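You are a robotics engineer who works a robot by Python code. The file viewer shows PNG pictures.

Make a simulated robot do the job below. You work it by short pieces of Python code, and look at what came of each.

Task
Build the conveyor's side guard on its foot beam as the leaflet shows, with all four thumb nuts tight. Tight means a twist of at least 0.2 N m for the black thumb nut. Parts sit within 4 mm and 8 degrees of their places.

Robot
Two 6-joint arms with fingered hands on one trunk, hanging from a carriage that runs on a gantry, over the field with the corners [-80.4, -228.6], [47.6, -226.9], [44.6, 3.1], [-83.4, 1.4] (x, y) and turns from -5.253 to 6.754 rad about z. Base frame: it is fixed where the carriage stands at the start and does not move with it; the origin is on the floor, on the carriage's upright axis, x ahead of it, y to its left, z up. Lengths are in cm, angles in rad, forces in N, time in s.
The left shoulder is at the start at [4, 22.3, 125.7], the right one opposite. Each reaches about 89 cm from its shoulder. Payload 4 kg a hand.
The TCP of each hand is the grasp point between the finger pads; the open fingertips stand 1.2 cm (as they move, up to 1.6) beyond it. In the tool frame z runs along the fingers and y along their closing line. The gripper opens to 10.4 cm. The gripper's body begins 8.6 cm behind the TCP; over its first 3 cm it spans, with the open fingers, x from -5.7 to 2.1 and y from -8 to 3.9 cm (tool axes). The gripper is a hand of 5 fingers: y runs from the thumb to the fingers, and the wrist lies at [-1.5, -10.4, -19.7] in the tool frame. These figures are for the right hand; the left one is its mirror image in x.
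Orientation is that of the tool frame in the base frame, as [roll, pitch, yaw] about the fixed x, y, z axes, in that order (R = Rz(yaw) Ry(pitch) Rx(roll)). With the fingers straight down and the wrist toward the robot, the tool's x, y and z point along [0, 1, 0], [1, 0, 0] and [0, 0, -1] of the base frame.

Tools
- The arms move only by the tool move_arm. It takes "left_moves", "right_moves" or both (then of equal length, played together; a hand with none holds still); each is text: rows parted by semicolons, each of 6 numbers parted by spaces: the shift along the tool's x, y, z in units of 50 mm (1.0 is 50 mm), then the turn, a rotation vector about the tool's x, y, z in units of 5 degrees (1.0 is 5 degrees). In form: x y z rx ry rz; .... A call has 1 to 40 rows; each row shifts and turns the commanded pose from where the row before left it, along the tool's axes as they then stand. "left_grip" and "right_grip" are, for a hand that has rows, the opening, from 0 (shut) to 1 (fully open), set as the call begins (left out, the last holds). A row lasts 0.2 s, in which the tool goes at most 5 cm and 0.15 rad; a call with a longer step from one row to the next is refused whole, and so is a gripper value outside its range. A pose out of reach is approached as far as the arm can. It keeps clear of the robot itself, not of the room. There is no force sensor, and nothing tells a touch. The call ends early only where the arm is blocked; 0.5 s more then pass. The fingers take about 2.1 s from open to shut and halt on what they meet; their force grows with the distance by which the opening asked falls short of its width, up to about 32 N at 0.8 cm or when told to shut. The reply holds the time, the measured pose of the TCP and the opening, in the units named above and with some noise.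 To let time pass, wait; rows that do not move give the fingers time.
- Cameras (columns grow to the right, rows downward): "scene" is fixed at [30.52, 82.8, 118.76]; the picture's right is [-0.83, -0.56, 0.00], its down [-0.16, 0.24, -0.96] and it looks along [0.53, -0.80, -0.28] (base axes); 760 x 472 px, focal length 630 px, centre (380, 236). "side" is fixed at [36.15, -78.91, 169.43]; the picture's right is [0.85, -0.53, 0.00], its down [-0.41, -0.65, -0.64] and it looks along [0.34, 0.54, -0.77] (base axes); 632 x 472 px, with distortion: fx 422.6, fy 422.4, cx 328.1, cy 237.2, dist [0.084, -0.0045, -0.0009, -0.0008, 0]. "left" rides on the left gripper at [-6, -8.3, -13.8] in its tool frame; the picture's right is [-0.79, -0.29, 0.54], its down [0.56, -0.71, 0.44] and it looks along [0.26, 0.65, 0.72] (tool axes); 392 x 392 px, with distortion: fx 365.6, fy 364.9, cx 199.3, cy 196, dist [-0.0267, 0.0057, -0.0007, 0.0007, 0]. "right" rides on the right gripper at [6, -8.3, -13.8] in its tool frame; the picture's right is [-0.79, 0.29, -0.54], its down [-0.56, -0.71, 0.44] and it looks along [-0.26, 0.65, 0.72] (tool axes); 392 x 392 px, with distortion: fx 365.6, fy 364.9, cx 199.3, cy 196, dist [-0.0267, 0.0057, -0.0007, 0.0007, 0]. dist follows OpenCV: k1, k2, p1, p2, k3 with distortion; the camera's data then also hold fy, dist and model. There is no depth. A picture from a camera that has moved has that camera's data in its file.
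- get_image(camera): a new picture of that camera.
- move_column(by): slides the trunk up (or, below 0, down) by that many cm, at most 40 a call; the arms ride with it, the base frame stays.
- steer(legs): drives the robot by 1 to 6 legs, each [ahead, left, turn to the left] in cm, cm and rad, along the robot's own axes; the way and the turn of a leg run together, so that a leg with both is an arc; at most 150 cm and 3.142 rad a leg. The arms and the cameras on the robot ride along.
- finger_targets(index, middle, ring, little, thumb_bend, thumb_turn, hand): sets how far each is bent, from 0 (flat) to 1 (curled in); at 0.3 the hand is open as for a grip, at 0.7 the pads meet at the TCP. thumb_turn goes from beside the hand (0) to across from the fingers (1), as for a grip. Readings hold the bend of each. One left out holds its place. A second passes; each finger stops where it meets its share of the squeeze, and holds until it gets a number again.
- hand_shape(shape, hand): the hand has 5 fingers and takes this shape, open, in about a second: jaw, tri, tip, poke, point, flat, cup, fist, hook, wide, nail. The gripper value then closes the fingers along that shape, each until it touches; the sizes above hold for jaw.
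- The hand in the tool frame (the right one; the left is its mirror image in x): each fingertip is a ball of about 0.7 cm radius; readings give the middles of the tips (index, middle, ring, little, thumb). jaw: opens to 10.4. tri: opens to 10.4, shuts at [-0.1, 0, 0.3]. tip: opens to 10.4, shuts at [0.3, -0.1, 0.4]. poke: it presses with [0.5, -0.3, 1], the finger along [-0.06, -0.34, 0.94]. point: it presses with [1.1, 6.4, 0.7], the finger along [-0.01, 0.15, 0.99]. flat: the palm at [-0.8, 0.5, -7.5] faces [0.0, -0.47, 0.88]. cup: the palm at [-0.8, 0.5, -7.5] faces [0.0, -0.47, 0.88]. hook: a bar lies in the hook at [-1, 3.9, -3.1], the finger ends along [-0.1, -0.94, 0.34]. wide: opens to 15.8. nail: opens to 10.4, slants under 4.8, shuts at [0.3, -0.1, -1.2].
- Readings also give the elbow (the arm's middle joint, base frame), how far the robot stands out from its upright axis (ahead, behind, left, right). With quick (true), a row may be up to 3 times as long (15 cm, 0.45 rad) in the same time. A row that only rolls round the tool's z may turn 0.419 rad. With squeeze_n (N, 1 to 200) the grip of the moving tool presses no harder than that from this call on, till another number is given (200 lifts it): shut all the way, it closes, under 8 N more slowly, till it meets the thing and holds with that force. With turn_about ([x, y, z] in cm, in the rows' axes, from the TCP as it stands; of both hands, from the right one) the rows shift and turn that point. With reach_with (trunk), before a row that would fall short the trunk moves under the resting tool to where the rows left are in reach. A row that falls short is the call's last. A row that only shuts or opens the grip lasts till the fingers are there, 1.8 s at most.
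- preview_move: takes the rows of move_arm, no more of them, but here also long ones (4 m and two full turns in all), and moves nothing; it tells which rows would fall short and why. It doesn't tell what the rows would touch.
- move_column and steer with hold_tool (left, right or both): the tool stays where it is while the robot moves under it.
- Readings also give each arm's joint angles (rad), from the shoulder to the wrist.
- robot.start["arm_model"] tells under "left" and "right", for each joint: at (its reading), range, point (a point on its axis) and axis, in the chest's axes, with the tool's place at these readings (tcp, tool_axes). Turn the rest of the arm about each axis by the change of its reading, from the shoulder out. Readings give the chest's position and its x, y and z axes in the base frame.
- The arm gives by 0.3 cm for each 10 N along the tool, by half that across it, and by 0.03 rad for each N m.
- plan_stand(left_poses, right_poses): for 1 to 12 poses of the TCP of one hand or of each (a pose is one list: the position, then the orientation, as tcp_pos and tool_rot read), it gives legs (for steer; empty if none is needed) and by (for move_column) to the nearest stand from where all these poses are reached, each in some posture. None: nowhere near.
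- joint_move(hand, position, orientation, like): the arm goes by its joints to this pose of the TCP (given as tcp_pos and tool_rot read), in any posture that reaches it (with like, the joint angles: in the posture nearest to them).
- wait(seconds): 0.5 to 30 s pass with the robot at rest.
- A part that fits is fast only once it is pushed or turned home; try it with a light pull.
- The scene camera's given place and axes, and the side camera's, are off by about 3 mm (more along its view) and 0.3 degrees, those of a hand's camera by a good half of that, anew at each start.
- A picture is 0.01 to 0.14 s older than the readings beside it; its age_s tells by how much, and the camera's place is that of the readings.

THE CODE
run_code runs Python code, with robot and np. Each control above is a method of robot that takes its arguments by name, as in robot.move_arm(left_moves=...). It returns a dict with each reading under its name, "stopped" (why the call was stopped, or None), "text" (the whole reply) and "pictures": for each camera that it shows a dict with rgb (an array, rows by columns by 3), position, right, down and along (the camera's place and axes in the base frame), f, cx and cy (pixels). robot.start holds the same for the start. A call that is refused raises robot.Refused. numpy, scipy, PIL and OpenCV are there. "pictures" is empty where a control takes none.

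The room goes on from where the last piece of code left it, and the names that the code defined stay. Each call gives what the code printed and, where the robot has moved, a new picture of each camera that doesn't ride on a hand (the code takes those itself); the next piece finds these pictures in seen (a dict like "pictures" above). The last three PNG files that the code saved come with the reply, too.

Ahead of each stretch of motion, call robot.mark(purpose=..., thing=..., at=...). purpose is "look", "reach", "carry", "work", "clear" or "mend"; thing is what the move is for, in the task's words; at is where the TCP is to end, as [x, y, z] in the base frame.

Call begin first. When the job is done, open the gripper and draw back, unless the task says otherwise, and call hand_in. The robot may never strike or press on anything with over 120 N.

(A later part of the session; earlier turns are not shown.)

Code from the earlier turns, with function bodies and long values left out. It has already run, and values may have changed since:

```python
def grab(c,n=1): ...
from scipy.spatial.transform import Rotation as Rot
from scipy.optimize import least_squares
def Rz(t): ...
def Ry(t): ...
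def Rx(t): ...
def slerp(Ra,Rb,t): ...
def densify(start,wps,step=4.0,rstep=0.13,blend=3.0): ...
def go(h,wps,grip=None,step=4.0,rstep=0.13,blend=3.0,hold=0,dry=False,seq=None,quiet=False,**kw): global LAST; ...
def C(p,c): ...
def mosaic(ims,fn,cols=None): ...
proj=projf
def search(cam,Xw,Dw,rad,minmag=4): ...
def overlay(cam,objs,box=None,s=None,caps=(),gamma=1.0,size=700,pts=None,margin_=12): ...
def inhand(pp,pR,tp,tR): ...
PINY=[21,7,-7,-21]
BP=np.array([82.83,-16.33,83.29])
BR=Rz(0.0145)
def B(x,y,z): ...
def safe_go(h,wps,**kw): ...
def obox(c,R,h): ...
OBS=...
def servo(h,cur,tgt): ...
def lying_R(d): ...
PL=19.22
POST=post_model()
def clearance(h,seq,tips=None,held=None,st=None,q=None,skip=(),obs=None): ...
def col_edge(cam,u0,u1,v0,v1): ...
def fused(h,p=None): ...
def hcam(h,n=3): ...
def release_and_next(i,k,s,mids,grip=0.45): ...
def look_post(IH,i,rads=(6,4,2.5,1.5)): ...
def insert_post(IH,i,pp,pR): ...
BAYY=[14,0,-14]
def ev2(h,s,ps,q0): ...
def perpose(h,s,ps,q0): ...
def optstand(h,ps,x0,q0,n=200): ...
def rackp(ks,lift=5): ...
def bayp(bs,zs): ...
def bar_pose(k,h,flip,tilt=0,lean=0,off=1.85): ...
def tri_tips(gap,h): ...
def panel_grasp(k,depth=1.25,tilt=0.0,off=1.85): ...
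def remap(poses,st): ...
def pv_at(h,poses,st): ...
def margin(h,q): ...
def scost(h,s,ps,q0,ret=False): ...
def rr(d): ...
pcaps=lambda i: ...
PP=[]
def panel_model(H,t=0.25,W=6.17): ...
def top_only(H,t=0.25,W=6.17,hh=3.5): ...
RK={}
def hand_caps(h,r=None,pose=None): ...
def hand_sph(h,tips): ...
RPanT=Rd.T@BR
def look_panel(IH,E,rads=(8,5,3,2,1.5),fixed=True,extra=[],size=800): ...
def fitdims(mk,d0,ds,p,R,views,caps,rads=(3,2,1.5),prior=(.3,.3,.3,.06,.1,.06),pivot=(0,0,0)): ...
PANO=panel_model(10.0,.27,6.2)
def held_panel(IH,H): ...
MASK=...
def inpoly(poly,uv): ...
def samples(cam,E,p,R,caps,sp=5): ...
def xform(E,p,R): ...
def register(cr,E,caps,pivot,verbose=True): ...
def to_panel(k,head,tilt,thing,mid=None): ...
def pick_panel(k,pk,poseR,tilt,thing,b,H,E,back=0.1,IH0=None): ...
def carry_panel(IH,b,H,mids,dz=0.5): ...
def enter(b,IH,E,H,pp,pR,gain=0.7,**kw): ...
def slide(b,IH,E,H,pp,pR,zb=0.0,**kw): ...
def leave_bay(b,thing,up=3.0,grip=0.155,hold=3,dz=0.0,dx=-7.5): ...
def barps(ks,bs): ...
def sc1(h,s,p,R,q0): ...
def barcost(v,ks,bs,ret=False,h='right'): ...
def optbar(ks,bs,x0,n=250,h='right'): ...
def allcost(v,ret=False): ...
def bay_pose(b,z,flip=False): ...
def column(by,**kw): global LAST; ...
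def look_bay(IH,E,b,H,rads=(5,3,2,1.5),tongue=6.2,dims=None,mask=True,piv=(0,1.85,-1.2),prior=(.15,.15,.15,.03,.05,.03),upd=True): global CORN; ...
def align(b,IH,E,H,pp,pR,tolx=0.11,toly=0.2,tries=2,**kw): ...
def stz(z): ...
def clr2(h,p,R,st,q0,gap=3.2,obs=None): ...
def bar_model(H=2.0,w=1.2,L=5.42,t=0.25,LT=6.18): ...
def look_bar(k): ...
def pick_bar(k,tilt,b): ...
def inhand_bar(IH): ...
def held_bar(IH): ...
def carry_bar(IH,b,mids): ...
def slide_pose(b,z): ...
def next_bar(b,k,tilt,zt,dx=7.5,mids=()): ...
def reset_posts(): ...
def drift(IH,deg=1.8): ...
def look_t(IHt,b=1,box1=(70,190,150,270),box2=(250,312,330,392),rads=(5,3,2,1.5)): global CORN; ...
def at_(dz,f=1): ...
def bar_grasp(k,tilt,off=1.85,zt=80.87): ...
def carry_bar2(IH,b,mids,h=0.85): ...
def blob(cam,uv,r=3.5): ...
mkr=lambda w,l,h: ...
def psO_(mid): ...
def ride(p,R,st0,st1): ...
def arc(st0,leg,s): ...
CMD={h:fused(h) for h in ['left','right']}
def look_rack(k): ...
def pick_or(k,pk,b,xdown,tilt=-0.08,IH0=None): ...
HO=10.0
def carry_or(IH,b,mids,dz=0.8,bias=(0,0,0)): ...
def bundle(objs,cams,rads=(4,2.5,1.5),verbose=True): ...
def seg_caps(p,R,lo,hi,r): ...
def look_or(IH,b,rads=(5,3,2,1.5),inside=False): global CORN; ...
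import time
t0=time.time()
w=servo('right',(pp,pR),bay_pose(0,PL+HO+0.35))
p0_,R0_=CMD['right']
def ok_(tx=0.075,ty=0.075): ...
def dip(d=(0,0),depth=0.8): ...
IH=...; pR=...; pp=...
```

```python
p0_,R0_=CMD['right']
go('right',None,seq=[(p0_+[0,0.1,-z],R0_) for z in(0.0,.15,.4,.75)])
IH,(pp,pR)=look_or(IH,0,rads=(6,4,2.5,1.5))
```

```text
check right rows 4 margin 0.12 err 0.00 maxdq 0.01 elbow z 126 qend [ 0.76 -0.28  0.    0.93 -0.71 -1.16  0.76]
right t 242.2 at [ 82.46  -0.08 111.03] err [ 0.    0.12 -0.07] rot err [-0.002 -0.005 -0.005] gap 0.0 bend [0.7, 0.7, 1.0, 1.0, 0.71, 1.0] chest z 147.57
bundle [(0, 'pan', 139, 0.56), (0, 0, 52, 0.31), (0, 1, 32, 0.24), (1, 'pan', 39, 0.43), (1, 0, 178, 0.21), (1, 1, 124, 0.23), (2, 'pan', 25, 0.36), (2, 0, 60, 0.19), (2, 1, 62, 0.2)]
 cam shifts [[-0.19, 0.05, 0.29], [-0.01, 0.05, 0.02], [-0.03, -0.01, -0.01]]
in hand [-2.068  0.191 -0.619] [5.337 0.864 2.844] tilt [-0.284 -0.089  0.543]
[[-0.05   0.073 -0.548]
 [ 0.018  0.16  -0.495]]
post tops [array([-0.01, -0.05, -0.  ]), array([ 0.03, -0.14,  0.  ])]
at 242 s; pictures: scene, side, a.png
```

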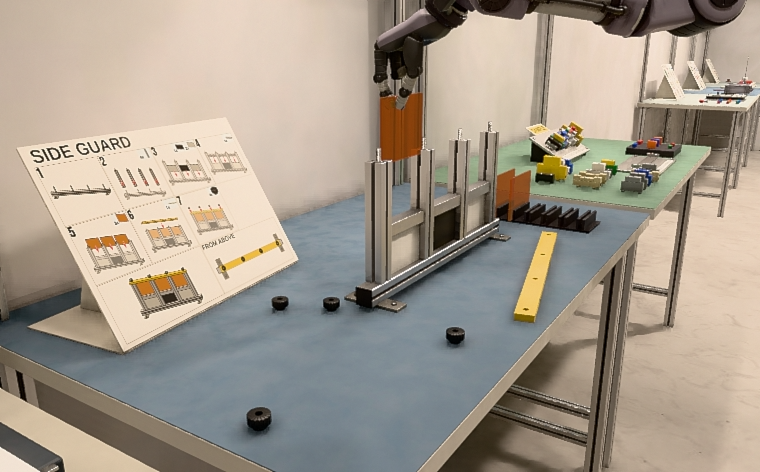

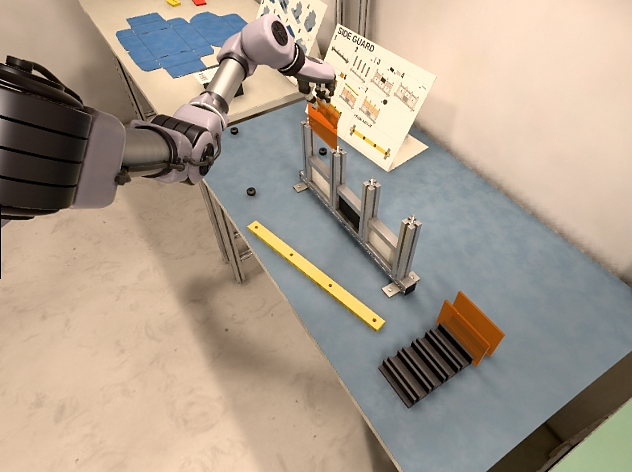

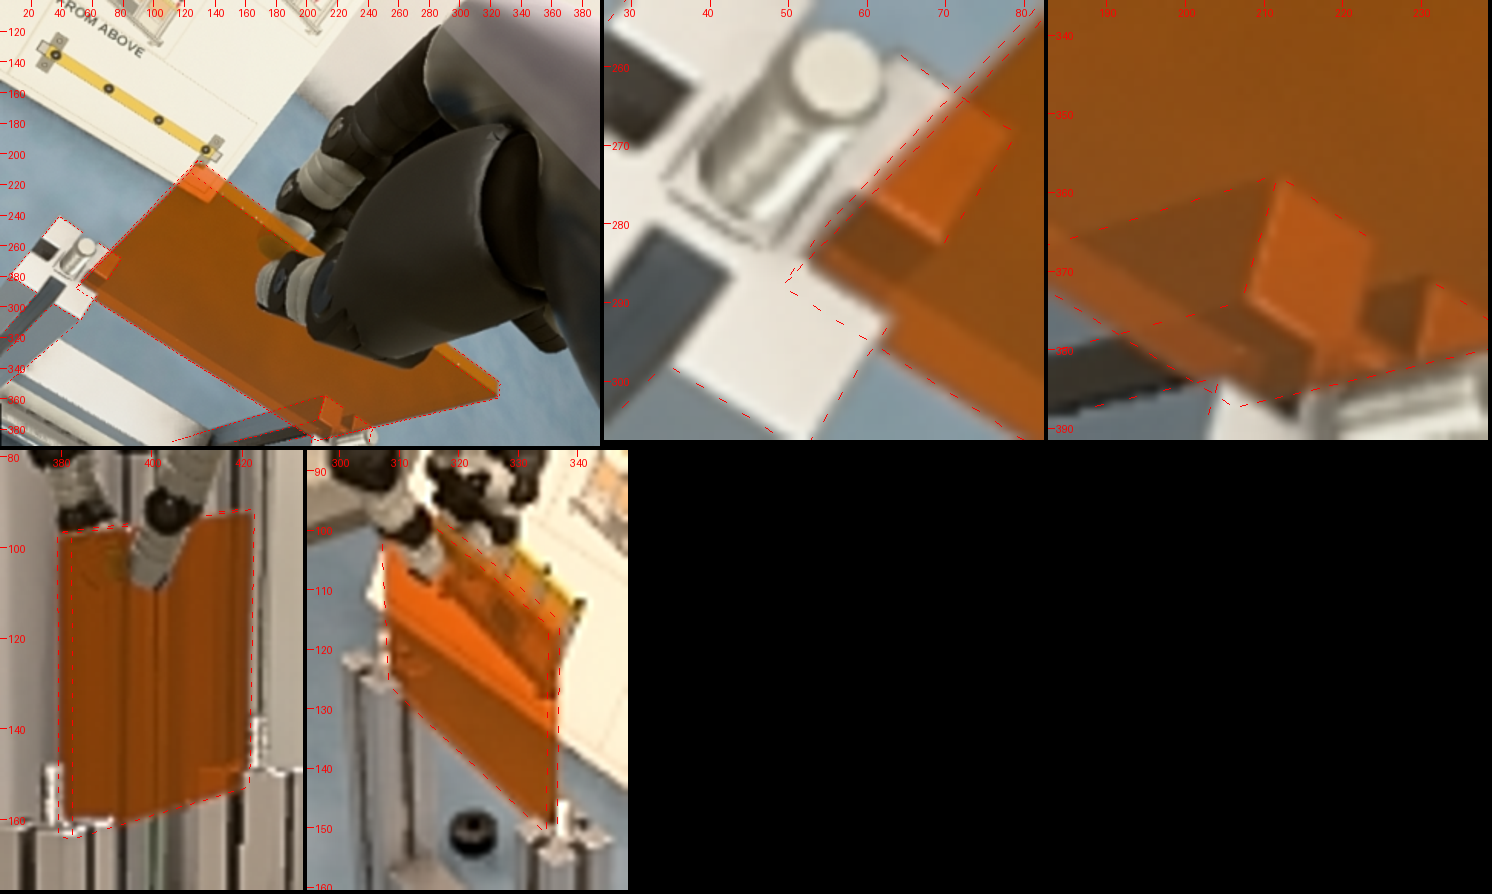

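```python
def slide_or(b,IH,pp,pR,zb=9.08):
    if CORN[:,2].max()>-0.3: raise Exception('not in')
    tg=slide_pose(b,HO+zb)
    wf=servo('right',(pp,pR),(tg[0]+[0,-0.04,0],tg[1]))
    w,dq,cl,q=clearance('right',densify(CMD['right'],[wf],step=2));print(w,min(cl))
    if min(cl)[0]<0.25 or w<0.03: raise Exception('tight')
    go('right',[(CMD['right'][0]*0.85+0.15*wf[0],slerp(CMD['right'][1],wf[1],0.5),1.0),(wf[0]+[0,0,1.2],wf[1],1.8),(wf[0],wf[1],0.6)],blend=0.01)
    IH2,(pp,pR)=look_or(IH,b);print('lower edge',[(BR.T@(pp+pR@np.array([0,s*6.2,-HO])-BP))[2].round(2) for s in(1,-1)])
    return IH2,(pp,pR)
IH,(pp,pR)=slide_or(0,IH,pp,pR)
```

```text
0.1295266860226923 (1.8, 'P0', 4)
check right rows 8 margin 0.13 err 0.00 maxdq 0.06 elbow z 125 qend [ 0.76 -0.24  0.    0.61 -0.8  -0.91  0.99]
right t 244.3 at [ 82.5   -0.33 101.67] err [0.   0.   0.18] rot err [ 0.002 -0.006  0.002] gap 0.0 bend [0.7, 0.7, 1.0, 1.0, 0.71, 1.0] chest z 147.58
bundle [(0, 'pan', 46, 0.29), (0, 0, 132, 0.35), (0, 1, 71, 0.18), (1, 'pan', 12, 0.38), (1, 0, 177, 0.2), (1, 1, 116, 0.19), (2, 'pan', 11, 0.44), (2, 0, 40, 0.15), (2, 1, 63, 0.21)]
 cam shifts [[-0.09, -0.01, -0.04], [0.01, 0.02, -0.02], [-0.03, 0.02, -0.02]]
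in hand [-2.04   0.155 -0.717] [10.035  1.421  2.184] tilt [0.436 4.741 0.699]
[[ -0.804   0.087 -10.049]
 [ -0.679   0.089 -10.15 ]]
post tops [array([-0.01, -0.04,  0.  ]), array([ 0.02, -0.05,  0.  ])]
lower edge [np.float64(9.17), np.float64(9.07)]
at 244 s; pictures: scene, side, a.png
```

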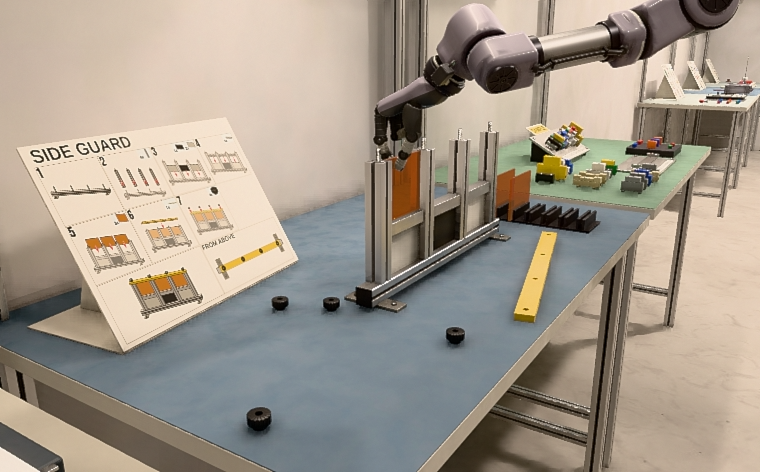

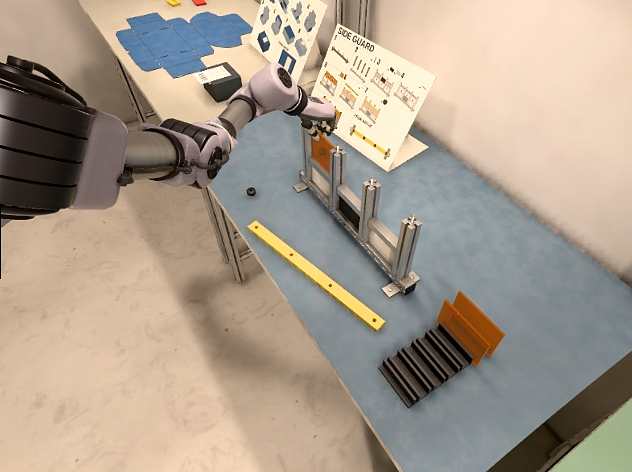

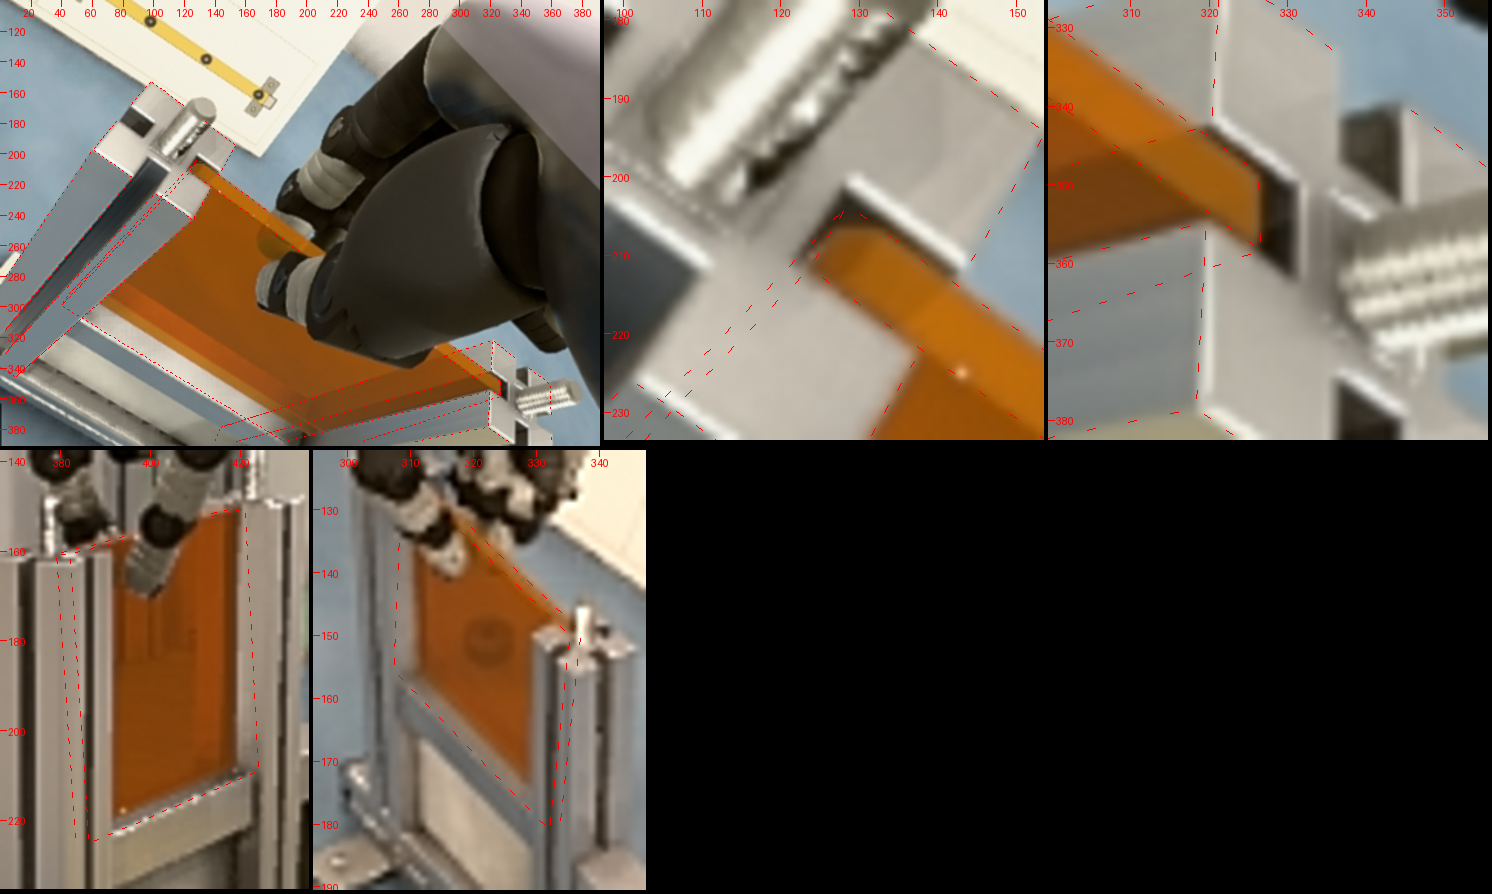

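```python
OBS['up0']=obox(B(0,BAYY[0],14.1),BR,(.27,6.2,5))
RK['O2']=(np.array([83.43,-57.355,90.39]),Rz(0.012)@Ry(0.015));RK['O3']=(np.array([87.48,-57.34,90.37]),Rz(0.012)@Ry(0.01))
tipsP=[[0.69, 1.47, 0.41], [-1.02, 1.41, 0.42], [-2.58, -0.68, -5.48], [-4.27, -0.98, -6.16], [0.07, -1.56, 0.28]]
def next_or(b,k,mids):
    pc,Rc=CMD['right'];pW,RW=panel_grasp(k,tilt=-0.08)
    wps=[(pc+[0,0,2.6],Rc,1.5)]+[(np.array(m[:3],float),slerp(Rc,RW,m[3])) for m in mids]+[(pW+[-0.6,1.5,7],RW),(pW+[0,0,5],RW,2.5),(pW+[0,0,3.2],RW,1.5)]
    seq=densify(CMD['right'],wps,blend=2.5)
    w,dq,cl,q=clearance('right',seq,tips=tipsP);print(w,dq,cl)
    if w<0.03 or dq>0.45 or min(cl[2:])[0]<0.9: raise Exception('path')
    robot.mark(purpose='clear',thing='orange panel',at=(pc+[0,0,2.6]).tolist())
    go('right',[(pc+[0,0,1e-3],Rc)],grip=0.155,hold=2)
    robot.mark(purpose='reach',thing='orange panel',at=pW.tolist())
    safe_go('right',None,seq=seq)
    return look_rack(k)
pk,poseR=next_or(0,'O2',[[80.5,-3.5,107,.1],[77,-18,107.5,.4],[77,-37,104,.7],[80,-49,99.5,.9]])
```

```text
0.07313814686233507 0.24087221066164488 [(0.28, 'up0', 0), (1.27, 'up0', 1), (3.09, 'up0', 2), (1.79, 'S1', 3), (2.49, 'S1', 4), (5.23, 'P1', 5), (4.82, 'S2', 6), (3.46, 'S2', 7), (3.5, 'S2', 8), (5.13, 'P3', 9), (2.78, 'P3', 10), (1.92, 'P3', 11), (1.41, 'P3', 12), (4.44, 'P3', 13), (7.59, 'P3', 14), (6.27, 'O2', 15), (4.46, 'O2', 16), (2.65, 'O2', 17), (1.28, 'O2', 18)]
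check right rows 3 margin 0.16 err 0.00 maxdq 0.01 elbow z 125 qend [ 0.75 -0.24  0.    0.61 -0.8  -0.91  0.99]
right t 246.0 at [ 82.48  -0.44 101.56] err [-0.02 -0.11  0.07] rot err [ 0.002 -0.004 -0.   ] gap 1.61 bend [0.64, 0.64, 0.95, 0.96, 0.63, 1.0] chest z 147.57
check right rows 19 margin 0.07 err 0.00 maxdq 0.24 elbow z 114 qend [-0.16  0.73  0.    1.29  0.3  -0.57  0.71]
right t 250.3 at [ 83.46 -55.53  92.69] err [ 0.05 -0.03  0.02] rot err [ 0.    -0.001 -0.004] gap 1.61 bend [0.64, 0.64, 0.95, 0.96, 0.63, 1.0] chest z 147.58
fit n [61] rms px [0.24] dx [ 0.015 -0.091 -0.001  0.     0.004  0.004] sd [0.015 0.009 0.025 0.004 0.01  0.003]
O2 [ 83.445 -57.446  90.389] [0.    0.019 0.016] tool [ 83.508 -55.62   92.659] cmd [ 83.413 -55.507  92.669] fused [ 83.508 -55.62   92.659]
at 250 s; pictures: scene, side, a.png
```

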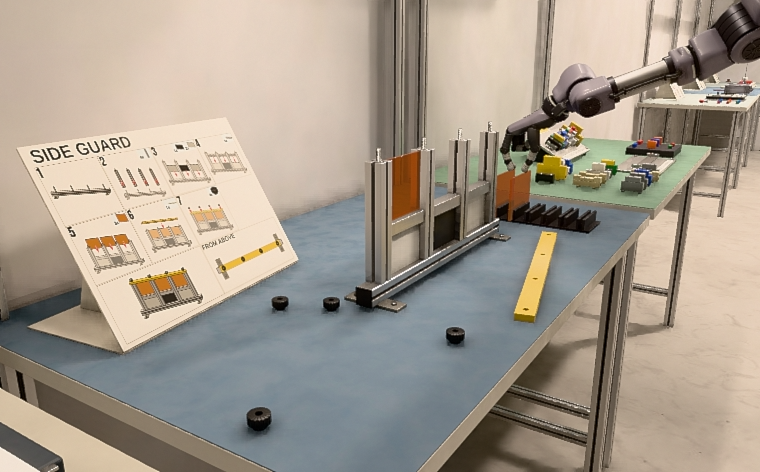

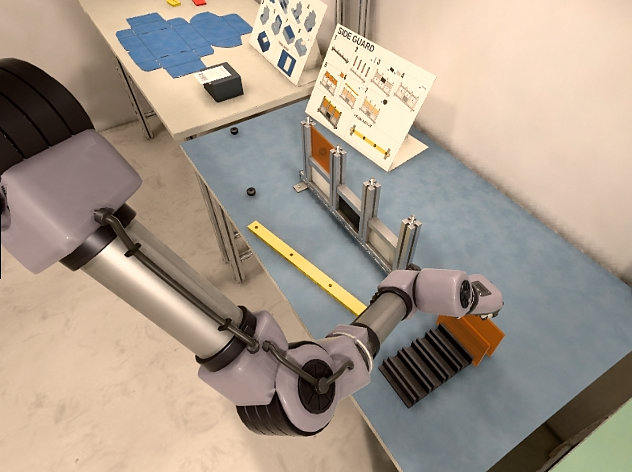

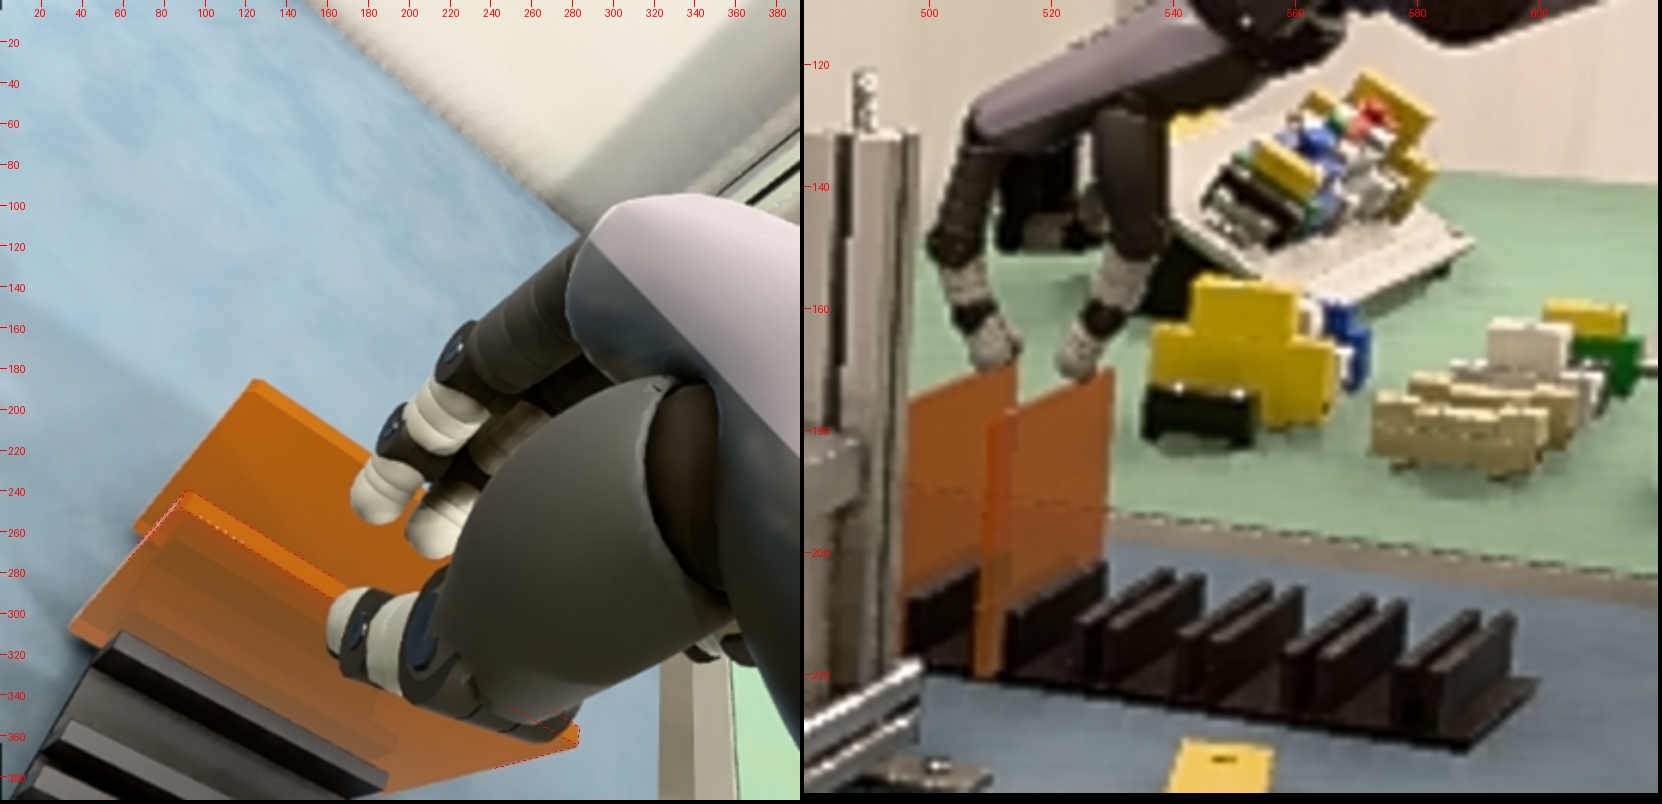

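```python
IH=pick_or('O2',np.array([83.4,-57.42]),1,83.3,IH0=(np.array([-1.9,0.22,-0.95]),Rx(0.1)@RPanT))
```

```text
check right rows 3 margin 1.00 err 0.00 maxdq 0.05 elbow z 120 qend [-0.1   0.67  0.    1.16  0.29 -0.5   0.63]
right t 251.4 at [ 83.3  -55.48  89.61] err [0.03 0.09 0.14] rot err [-0.    -0.003 -0.002] gap 1.61 bend [0.64, 0.64, 0.95, 0.96, 0.63, 1.0] chest z 147.57
check right rows 3 margin 1.06 err 0.00 maxdq 0.01 elbow z 120 qend [-0.09  0.67  0.    1.16  0.3  -0.5   0.63]
right t 252.5 at [ 83.38 -55.59  89.38] err [ 0.   -0.02 -0.09] rot err [-0.    -0.004 -0.005] gap 0.09 bend [0.7, 0.7, 0.96, 0.97, 0.68, 1.0] chest z 147.57
check right rows 5 margin 0.94 err 0.00 maxdq 0.06 elbow z 121 qend [-0.21  0.78  0.    1.37  0.31 -0.6   0.77]
right t 254.0 at [ 83.22 -55.41  94.47] err [ 0.05  0.16 -0.  ] rot err [ 0.001 -0.004 -0.005] gap 0.02 bend [0.7, 0.71, 1.0, 1.0, 0.68, 1.0] chest z 147.57
[[0.59, 0.52, 0.34], [-1.04, 0.66, 0.31], [-2.73, -0.53, -6.53], [-4.31, -0.66, -7.04], [0.02, -0.83, 0.18]]
fit n [126, 29, 30] rms px [0.4, 0.45, 0.69] dx [-0.097  0.089 -0.012 -0.006  0.012  0.007] sd [0.014 0.006 0.02  0.002 0.001 0.001]
in hand [-1.803  0.151 -0.954] [ 6.401 -0.334 -0.414]
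at 254 s; pictures: scene, side, a.png
```

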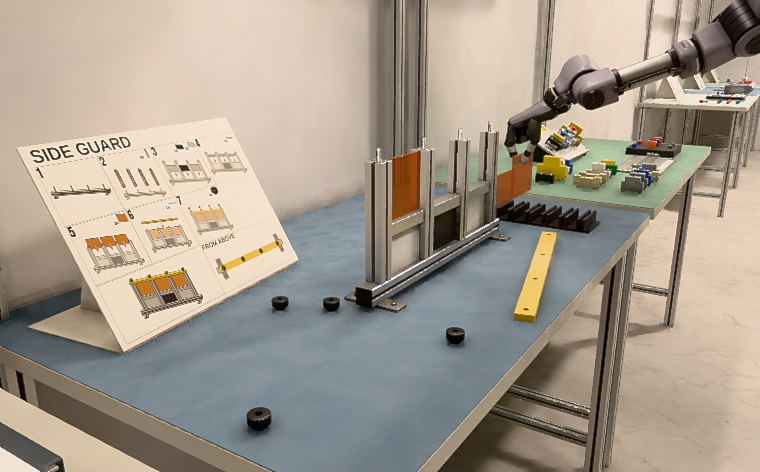

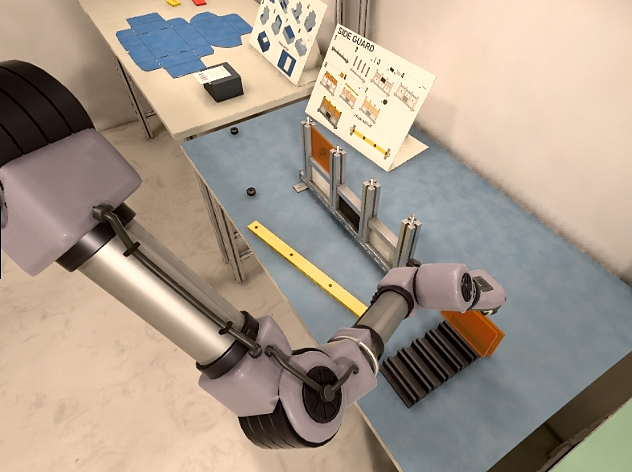

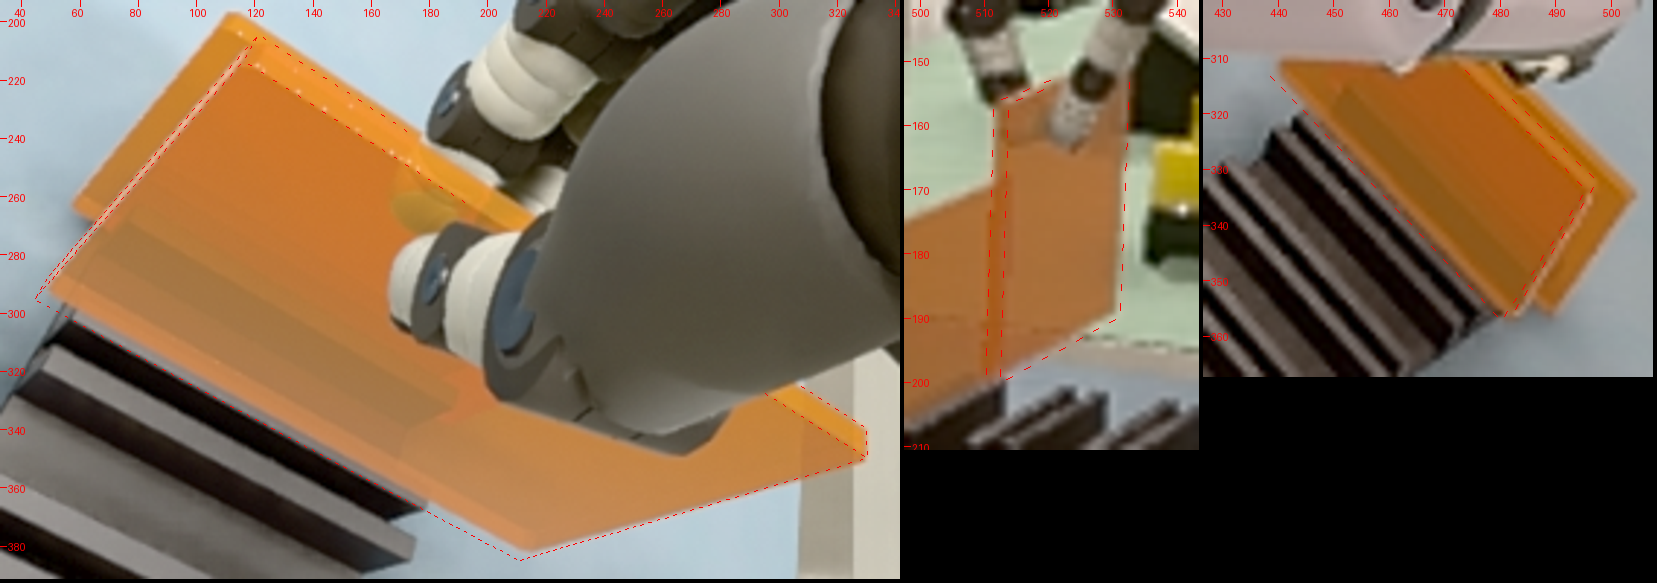

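```python
IH=(IH[0],Rx(np.radians(-1.9))@IH[1])
IHd=drift(IH,2.3);IHd=(IHd[0]+[0,0,0.05],IHd[1])
reset_posts()
carry_or(IHd,1,[[79,-50,100,.2],[76,-39,107.5,.5],[77,-26,114,.8],[80.5,-17.5,115.8,1]],bias=(0.1,-0.15,-0.15))
IH,(pp,pR)=look_or(IHd,1,rads=(7,4,2.5,1.5))
```

```text
0.3242298489006348 0.1820714134713628 [(4.38, 'P3', 7), (4.37, 'P2', 8), (4.18, 'S2', 9), (3.12, 'S2', 10), (2.11, 'S2', 11), (1.24, 'S2', 12), (0.46, 'S2', 13), (0.21, 'S2', 14), (0.21, 'S2', 15)] (2.11, 'S2', 11)
check right rows 16 margin 0.32 err 0.00 maxdq 0.18 elbow z 115 qend [ 0.51 -0.08  0.    1.47 -0.44 -1.36  0.52]
right t 257.6 at [ 82.75 -14.85 112.17] err [-0.15 -0.11 -0.05] rot err [ 0.004 -0.005  0.001] gap 0.01 bend [0.7, 0.7, 1.0, 1.0, 0.68, 1.0] chest z 147.57
bundle [(0, 'pan', 153, 0.5), (0, 1, 32, 0.4), (0, 2, 29, 0.28), (1, 'pan', 38, 0.5), (1, 1, 122, 0.25), (1, 2, 105, 0.24), (2, 'pan', 27, 0.24), (2, 1, 65, 0.2), (2, 2, 64, 0.24)]
 cam shifts [[-0.01, 0.09, 0.07], [0.02, 0.01, -0.06], [-0.03, 0.02, 0.01]]
in hand [-1.791  0.187 -0.871] [7.097 0.256 2.31 ] tilt [ 0.581  2.438 -0.416]
[[-0.245 -0.117  0.66 ]
 [-0.289 -0.073  0.536]]
post tops [array([ 0.05,  0.  , -0.  ]), array([ 0.  , -0.04,  0.  ])]
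at 258 s; pictures: scene, side, a.png
```

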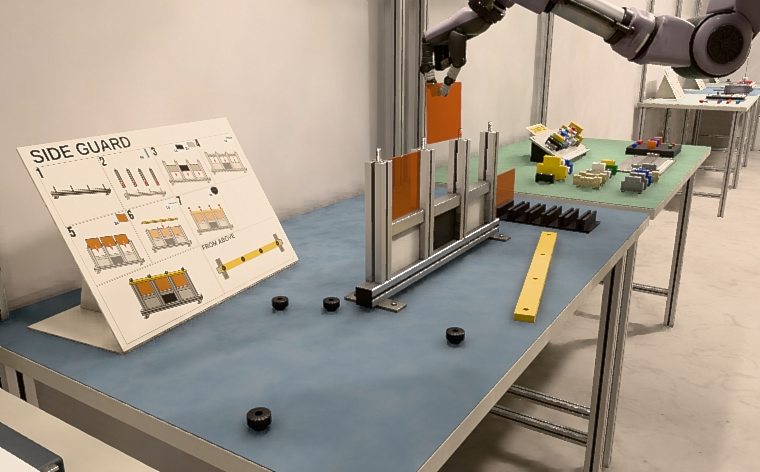

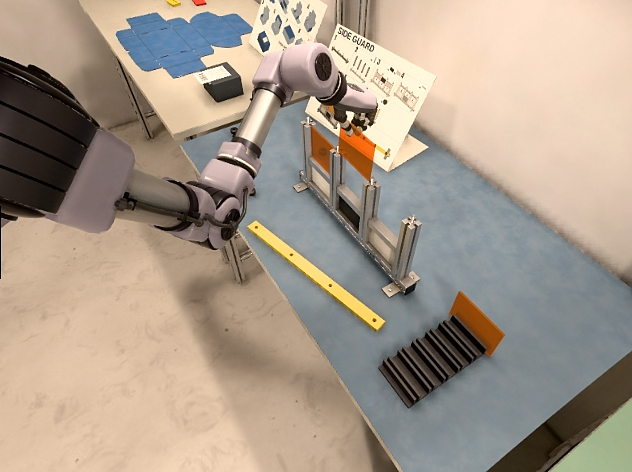

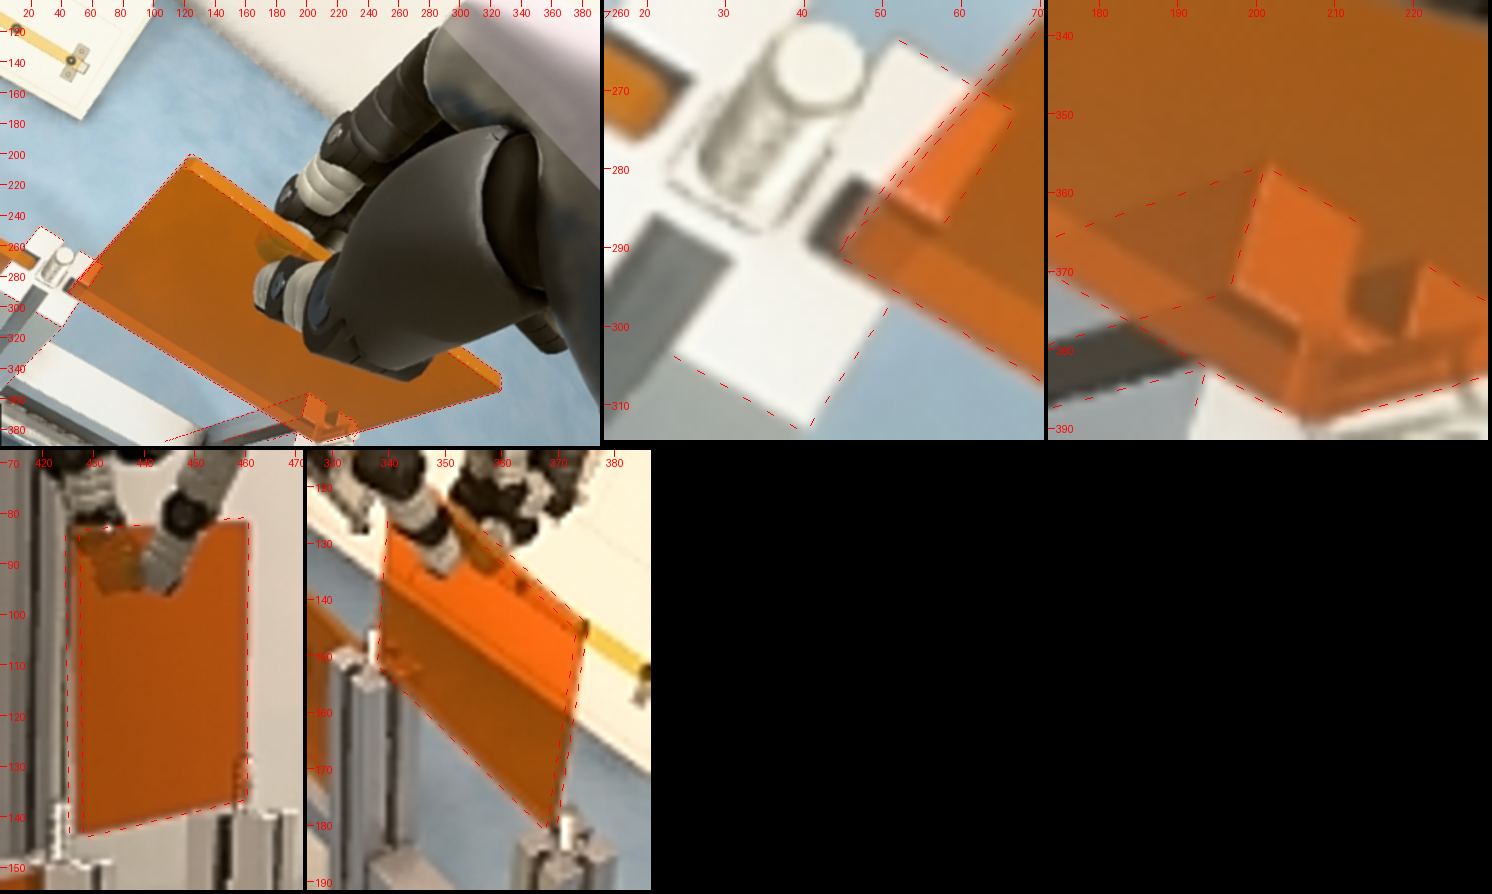

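```python
def align_or(b,IH,pp,pR,h=0.28):
    w=servo('right',(pp,pR),bay_pose(b,PL+HO+h))
    go('right',None,seq=densify(CMD['right'],[((w[0]+[0,0,0.15]),w[1],0.4),(w[0],w[1],0.25)],blend=0.01),hold=1)
    return look_or(IH,b)
IH,(pp,pR)=align_or(1,IH,pp,pR)
if ok_(0.08,0.1):
    dip((-0.6*CORN[:,0].mean(),-0.6*CORN[:,1].mean()),0.85);IH,(pp,pR)=look_or(IH,1,rads=(6,4,2.5,1.5))
```

```text
check right rows 3 margin 0.28 err 0.00 maxdq 0.04 elbow z 119 qend [ 0.49 -0.09  0.    1.48 -0.48 -1.31  0.52]
right t 258.5 at [ 82.7  -14.55 111.91] err [-0.08 -0.    0.03] rot err [ 0.002 -0.002 -0.003] gap 0.01 bend [0.7, 0.7, 1.0, 1.0, 0.68, 1.0] chest z 147.57
bundle [(0, 'pan', 154, 0.52), (0, 1, 40, 0.29), (0, 2, 21, 0.21), (1, 'pan', 34, 0.32), (1, 1, 124, 0.21), (1, 2, 108, 0.23), (2, 'pan', 28, 0.18), (2, 1, 65, 0.19), (2, 2, 64, 0.24)]
 cam shifts [[-0.03, 0.15, 0.13], [0.01, 0.03, 0.01], [-0.03, 0.01, 0.01]]
in hand [-1.793  0.176 -0.892] [7.23  0.408 2.286] tilt [ 0.224  0.197 -0.268]
[[-0.039  0.121  0.363]
 [-0.06   0.164  0.312]]
post tops [array([ 0.04, -0.02, -0.  ]), array([-0.  , -0.06,  0.  ])]
at 259 s; pictures: scene, side, a.png
```

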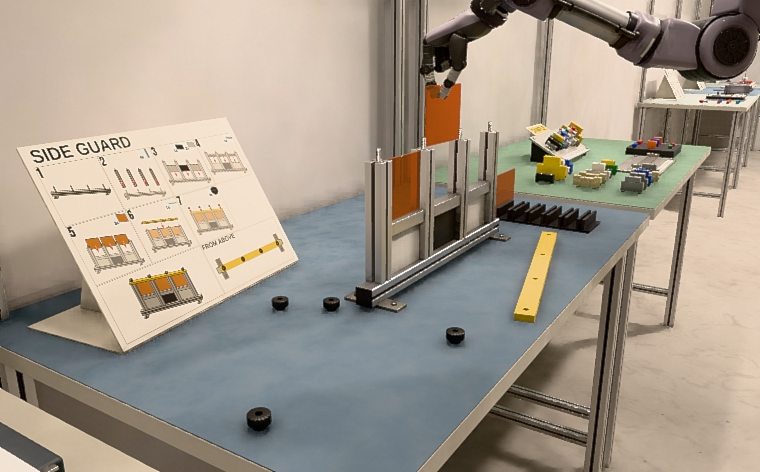

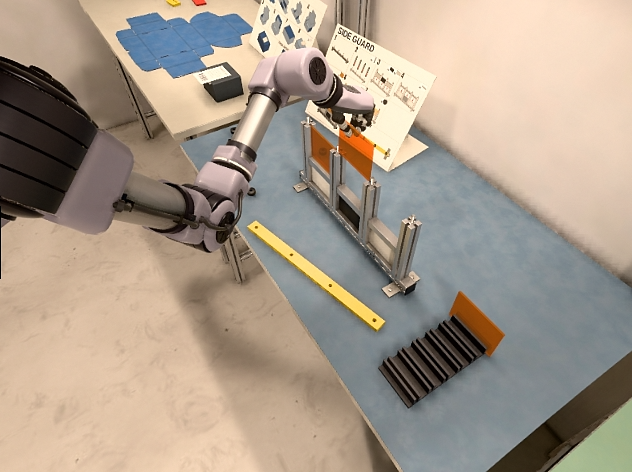

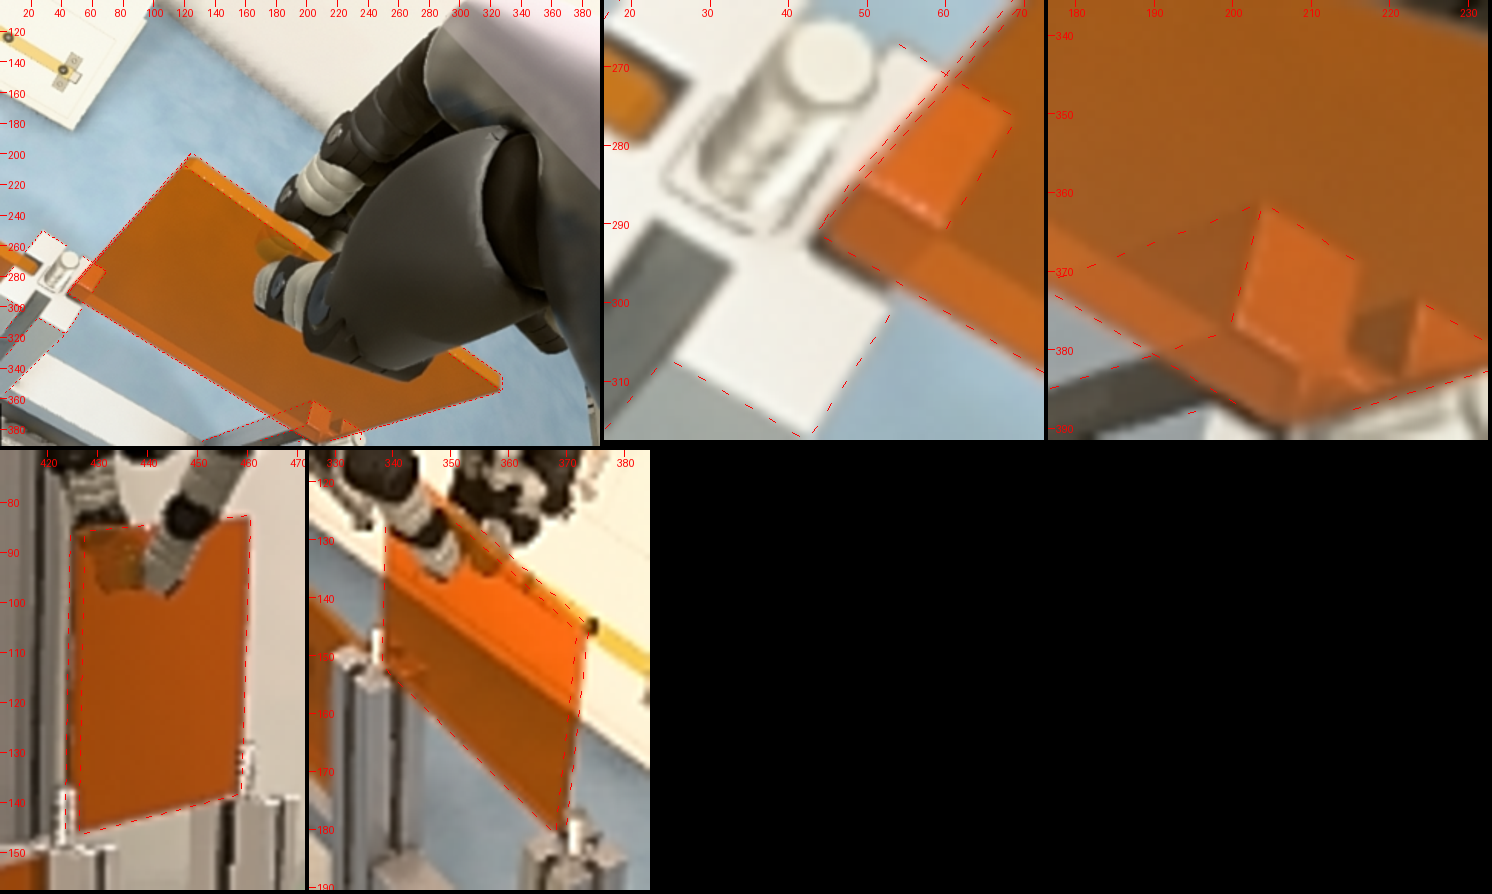

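```python
dip((0.03,-0.12),0.9);IH,(pp,pR)=look_or(IH,1,rads=(6,4,2.5,1.5))
def slide_or(b,IH,pp,pR,zb=9.08):
    if CORN[:,2].max()>-0.3: raise Exception('not in')
    tg=slide_pose(b,HO+zb)
    wf=servo('right',(pp,pR),(tg[0]+[0,-0.04,0],tg[1]))
    w,dq,cl,q=clearance('right',densify(CMD['right'],[wf],step=2));print(w,min(cl))
    if min(cl)[0]<0.25 or w<0.03: raise Exception('tight')
    go('right',[(CMD['right'][0]*0.85+0.15*wf[0],slerp(CMD['right'][1],wf[1],0.5),1.0),(wf[0]+[0,0,1.2],wf[1],1.8),(wf[0],wf[1],0.6)],blend=0.01)
    IH2,(pp,pR)=look_or(IH,b,rads=(2.5,1.5));print('top edge',[(BR.T@(pp+pR@np.array([0,s*6.2,0])-BP))[2].round(2) for s in(1,-1)])
    return IH2,(pp,pR)
if CORN[:,2].max()<-0.35: IH,(pp,pR)=slide_or(1,IH,pp,pR)
```

```text
check right rows 4 margin 0.28 err 0.00 maxdq 0.01 elbow z 119 qend [ 0.48 -0.09  0.    1.47 -0.48 -1.29  0.53]
right t 259.7 at [ 82.83 -14.61 110.92] err [ 0.03  0.06 -0.06] rot err [ 0.003 -0.003 -0.002] gap 0.01 bend [0.7, 0.7, 1.0, 1.0, 0.68, 1.0] chest z 147.57
bundle [(0, 'pan', 148, 0.51), (0, 1, 42, 0.28), (0, 2, 25, 0.18), (1, 'pan', 34, 0.3), (1, 1, 124, 0.22), (1, 2, 106, 0.2), (2, 'pan', 27, 0.33), (2, 1, 66, 0.25), (2, 2, 64, 0.21)]
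 cam shifts [[-0.09, 0.06, 0.14], [0.01, 0.02, 0.01], [-0.04, -0.01, 0.01]]
in hand [-1.795  0.182 -0.883] [7.243 0.349 2.304] tilt [ 0.17   0.064 -0.301]
[[ 0.074 -0.002 -0.473]
 [ 0.038  0.04  -0.514]]
post tops [array([ 0.03, -0.03, -0.  ]), array([-0.01, -0.07,  0.  ])]
0.2632625210520443 (2.13, 'P1', 4)
check right rows 8 margin 0.26 err 0.00 maxdq 0.05 elbow z 117 qend [ 0.41 -0.07  0.    1.24 -0.53 -1.02  0.67]
right t 261.6 at [ 82.83 -14.83 101.42] err [ 0.11 -0.14  0.09] rot err [-0.002 -0.006 -0.001] gap 0.01 bend [0.7, 0.71, 1.0, 1.0, 0.68, 1.0] chest z 147.58
bundle [(0, 'pan', 62, 0.17), (0, 1, 126, 0.19), (0, 2, 64, 0.37), (1, 'pan', 12, 0.34), (1, 1, 123, 0.24), (1, 2, 92, 0.25), (2, 'pan', 15, 0.37), (2, 1, 42, 0.17), (2, 2, 62, 0.22)]
 cam shifts [[-0.05, 0.07, -0.02], [0.02, 0.02, -0.04], [-0.02, 0.05, 0.02]]
in hand [-1.856  0.042 -1.032] [12.595  0.274  2.208] tilt [-0.369  5.185  0.055]
[[ -0.96   -0.253 -10.083]
 [ -0.891  -0.122 -10.008]]
post tops [array([ 0.03, -0.04,  0.  ]), array([-0.02, -0.17, -0.  ])]
top edge [np.float64(19.1), np.float64(19.18)]
at 262 s; pictures: scene, side, a.png
```

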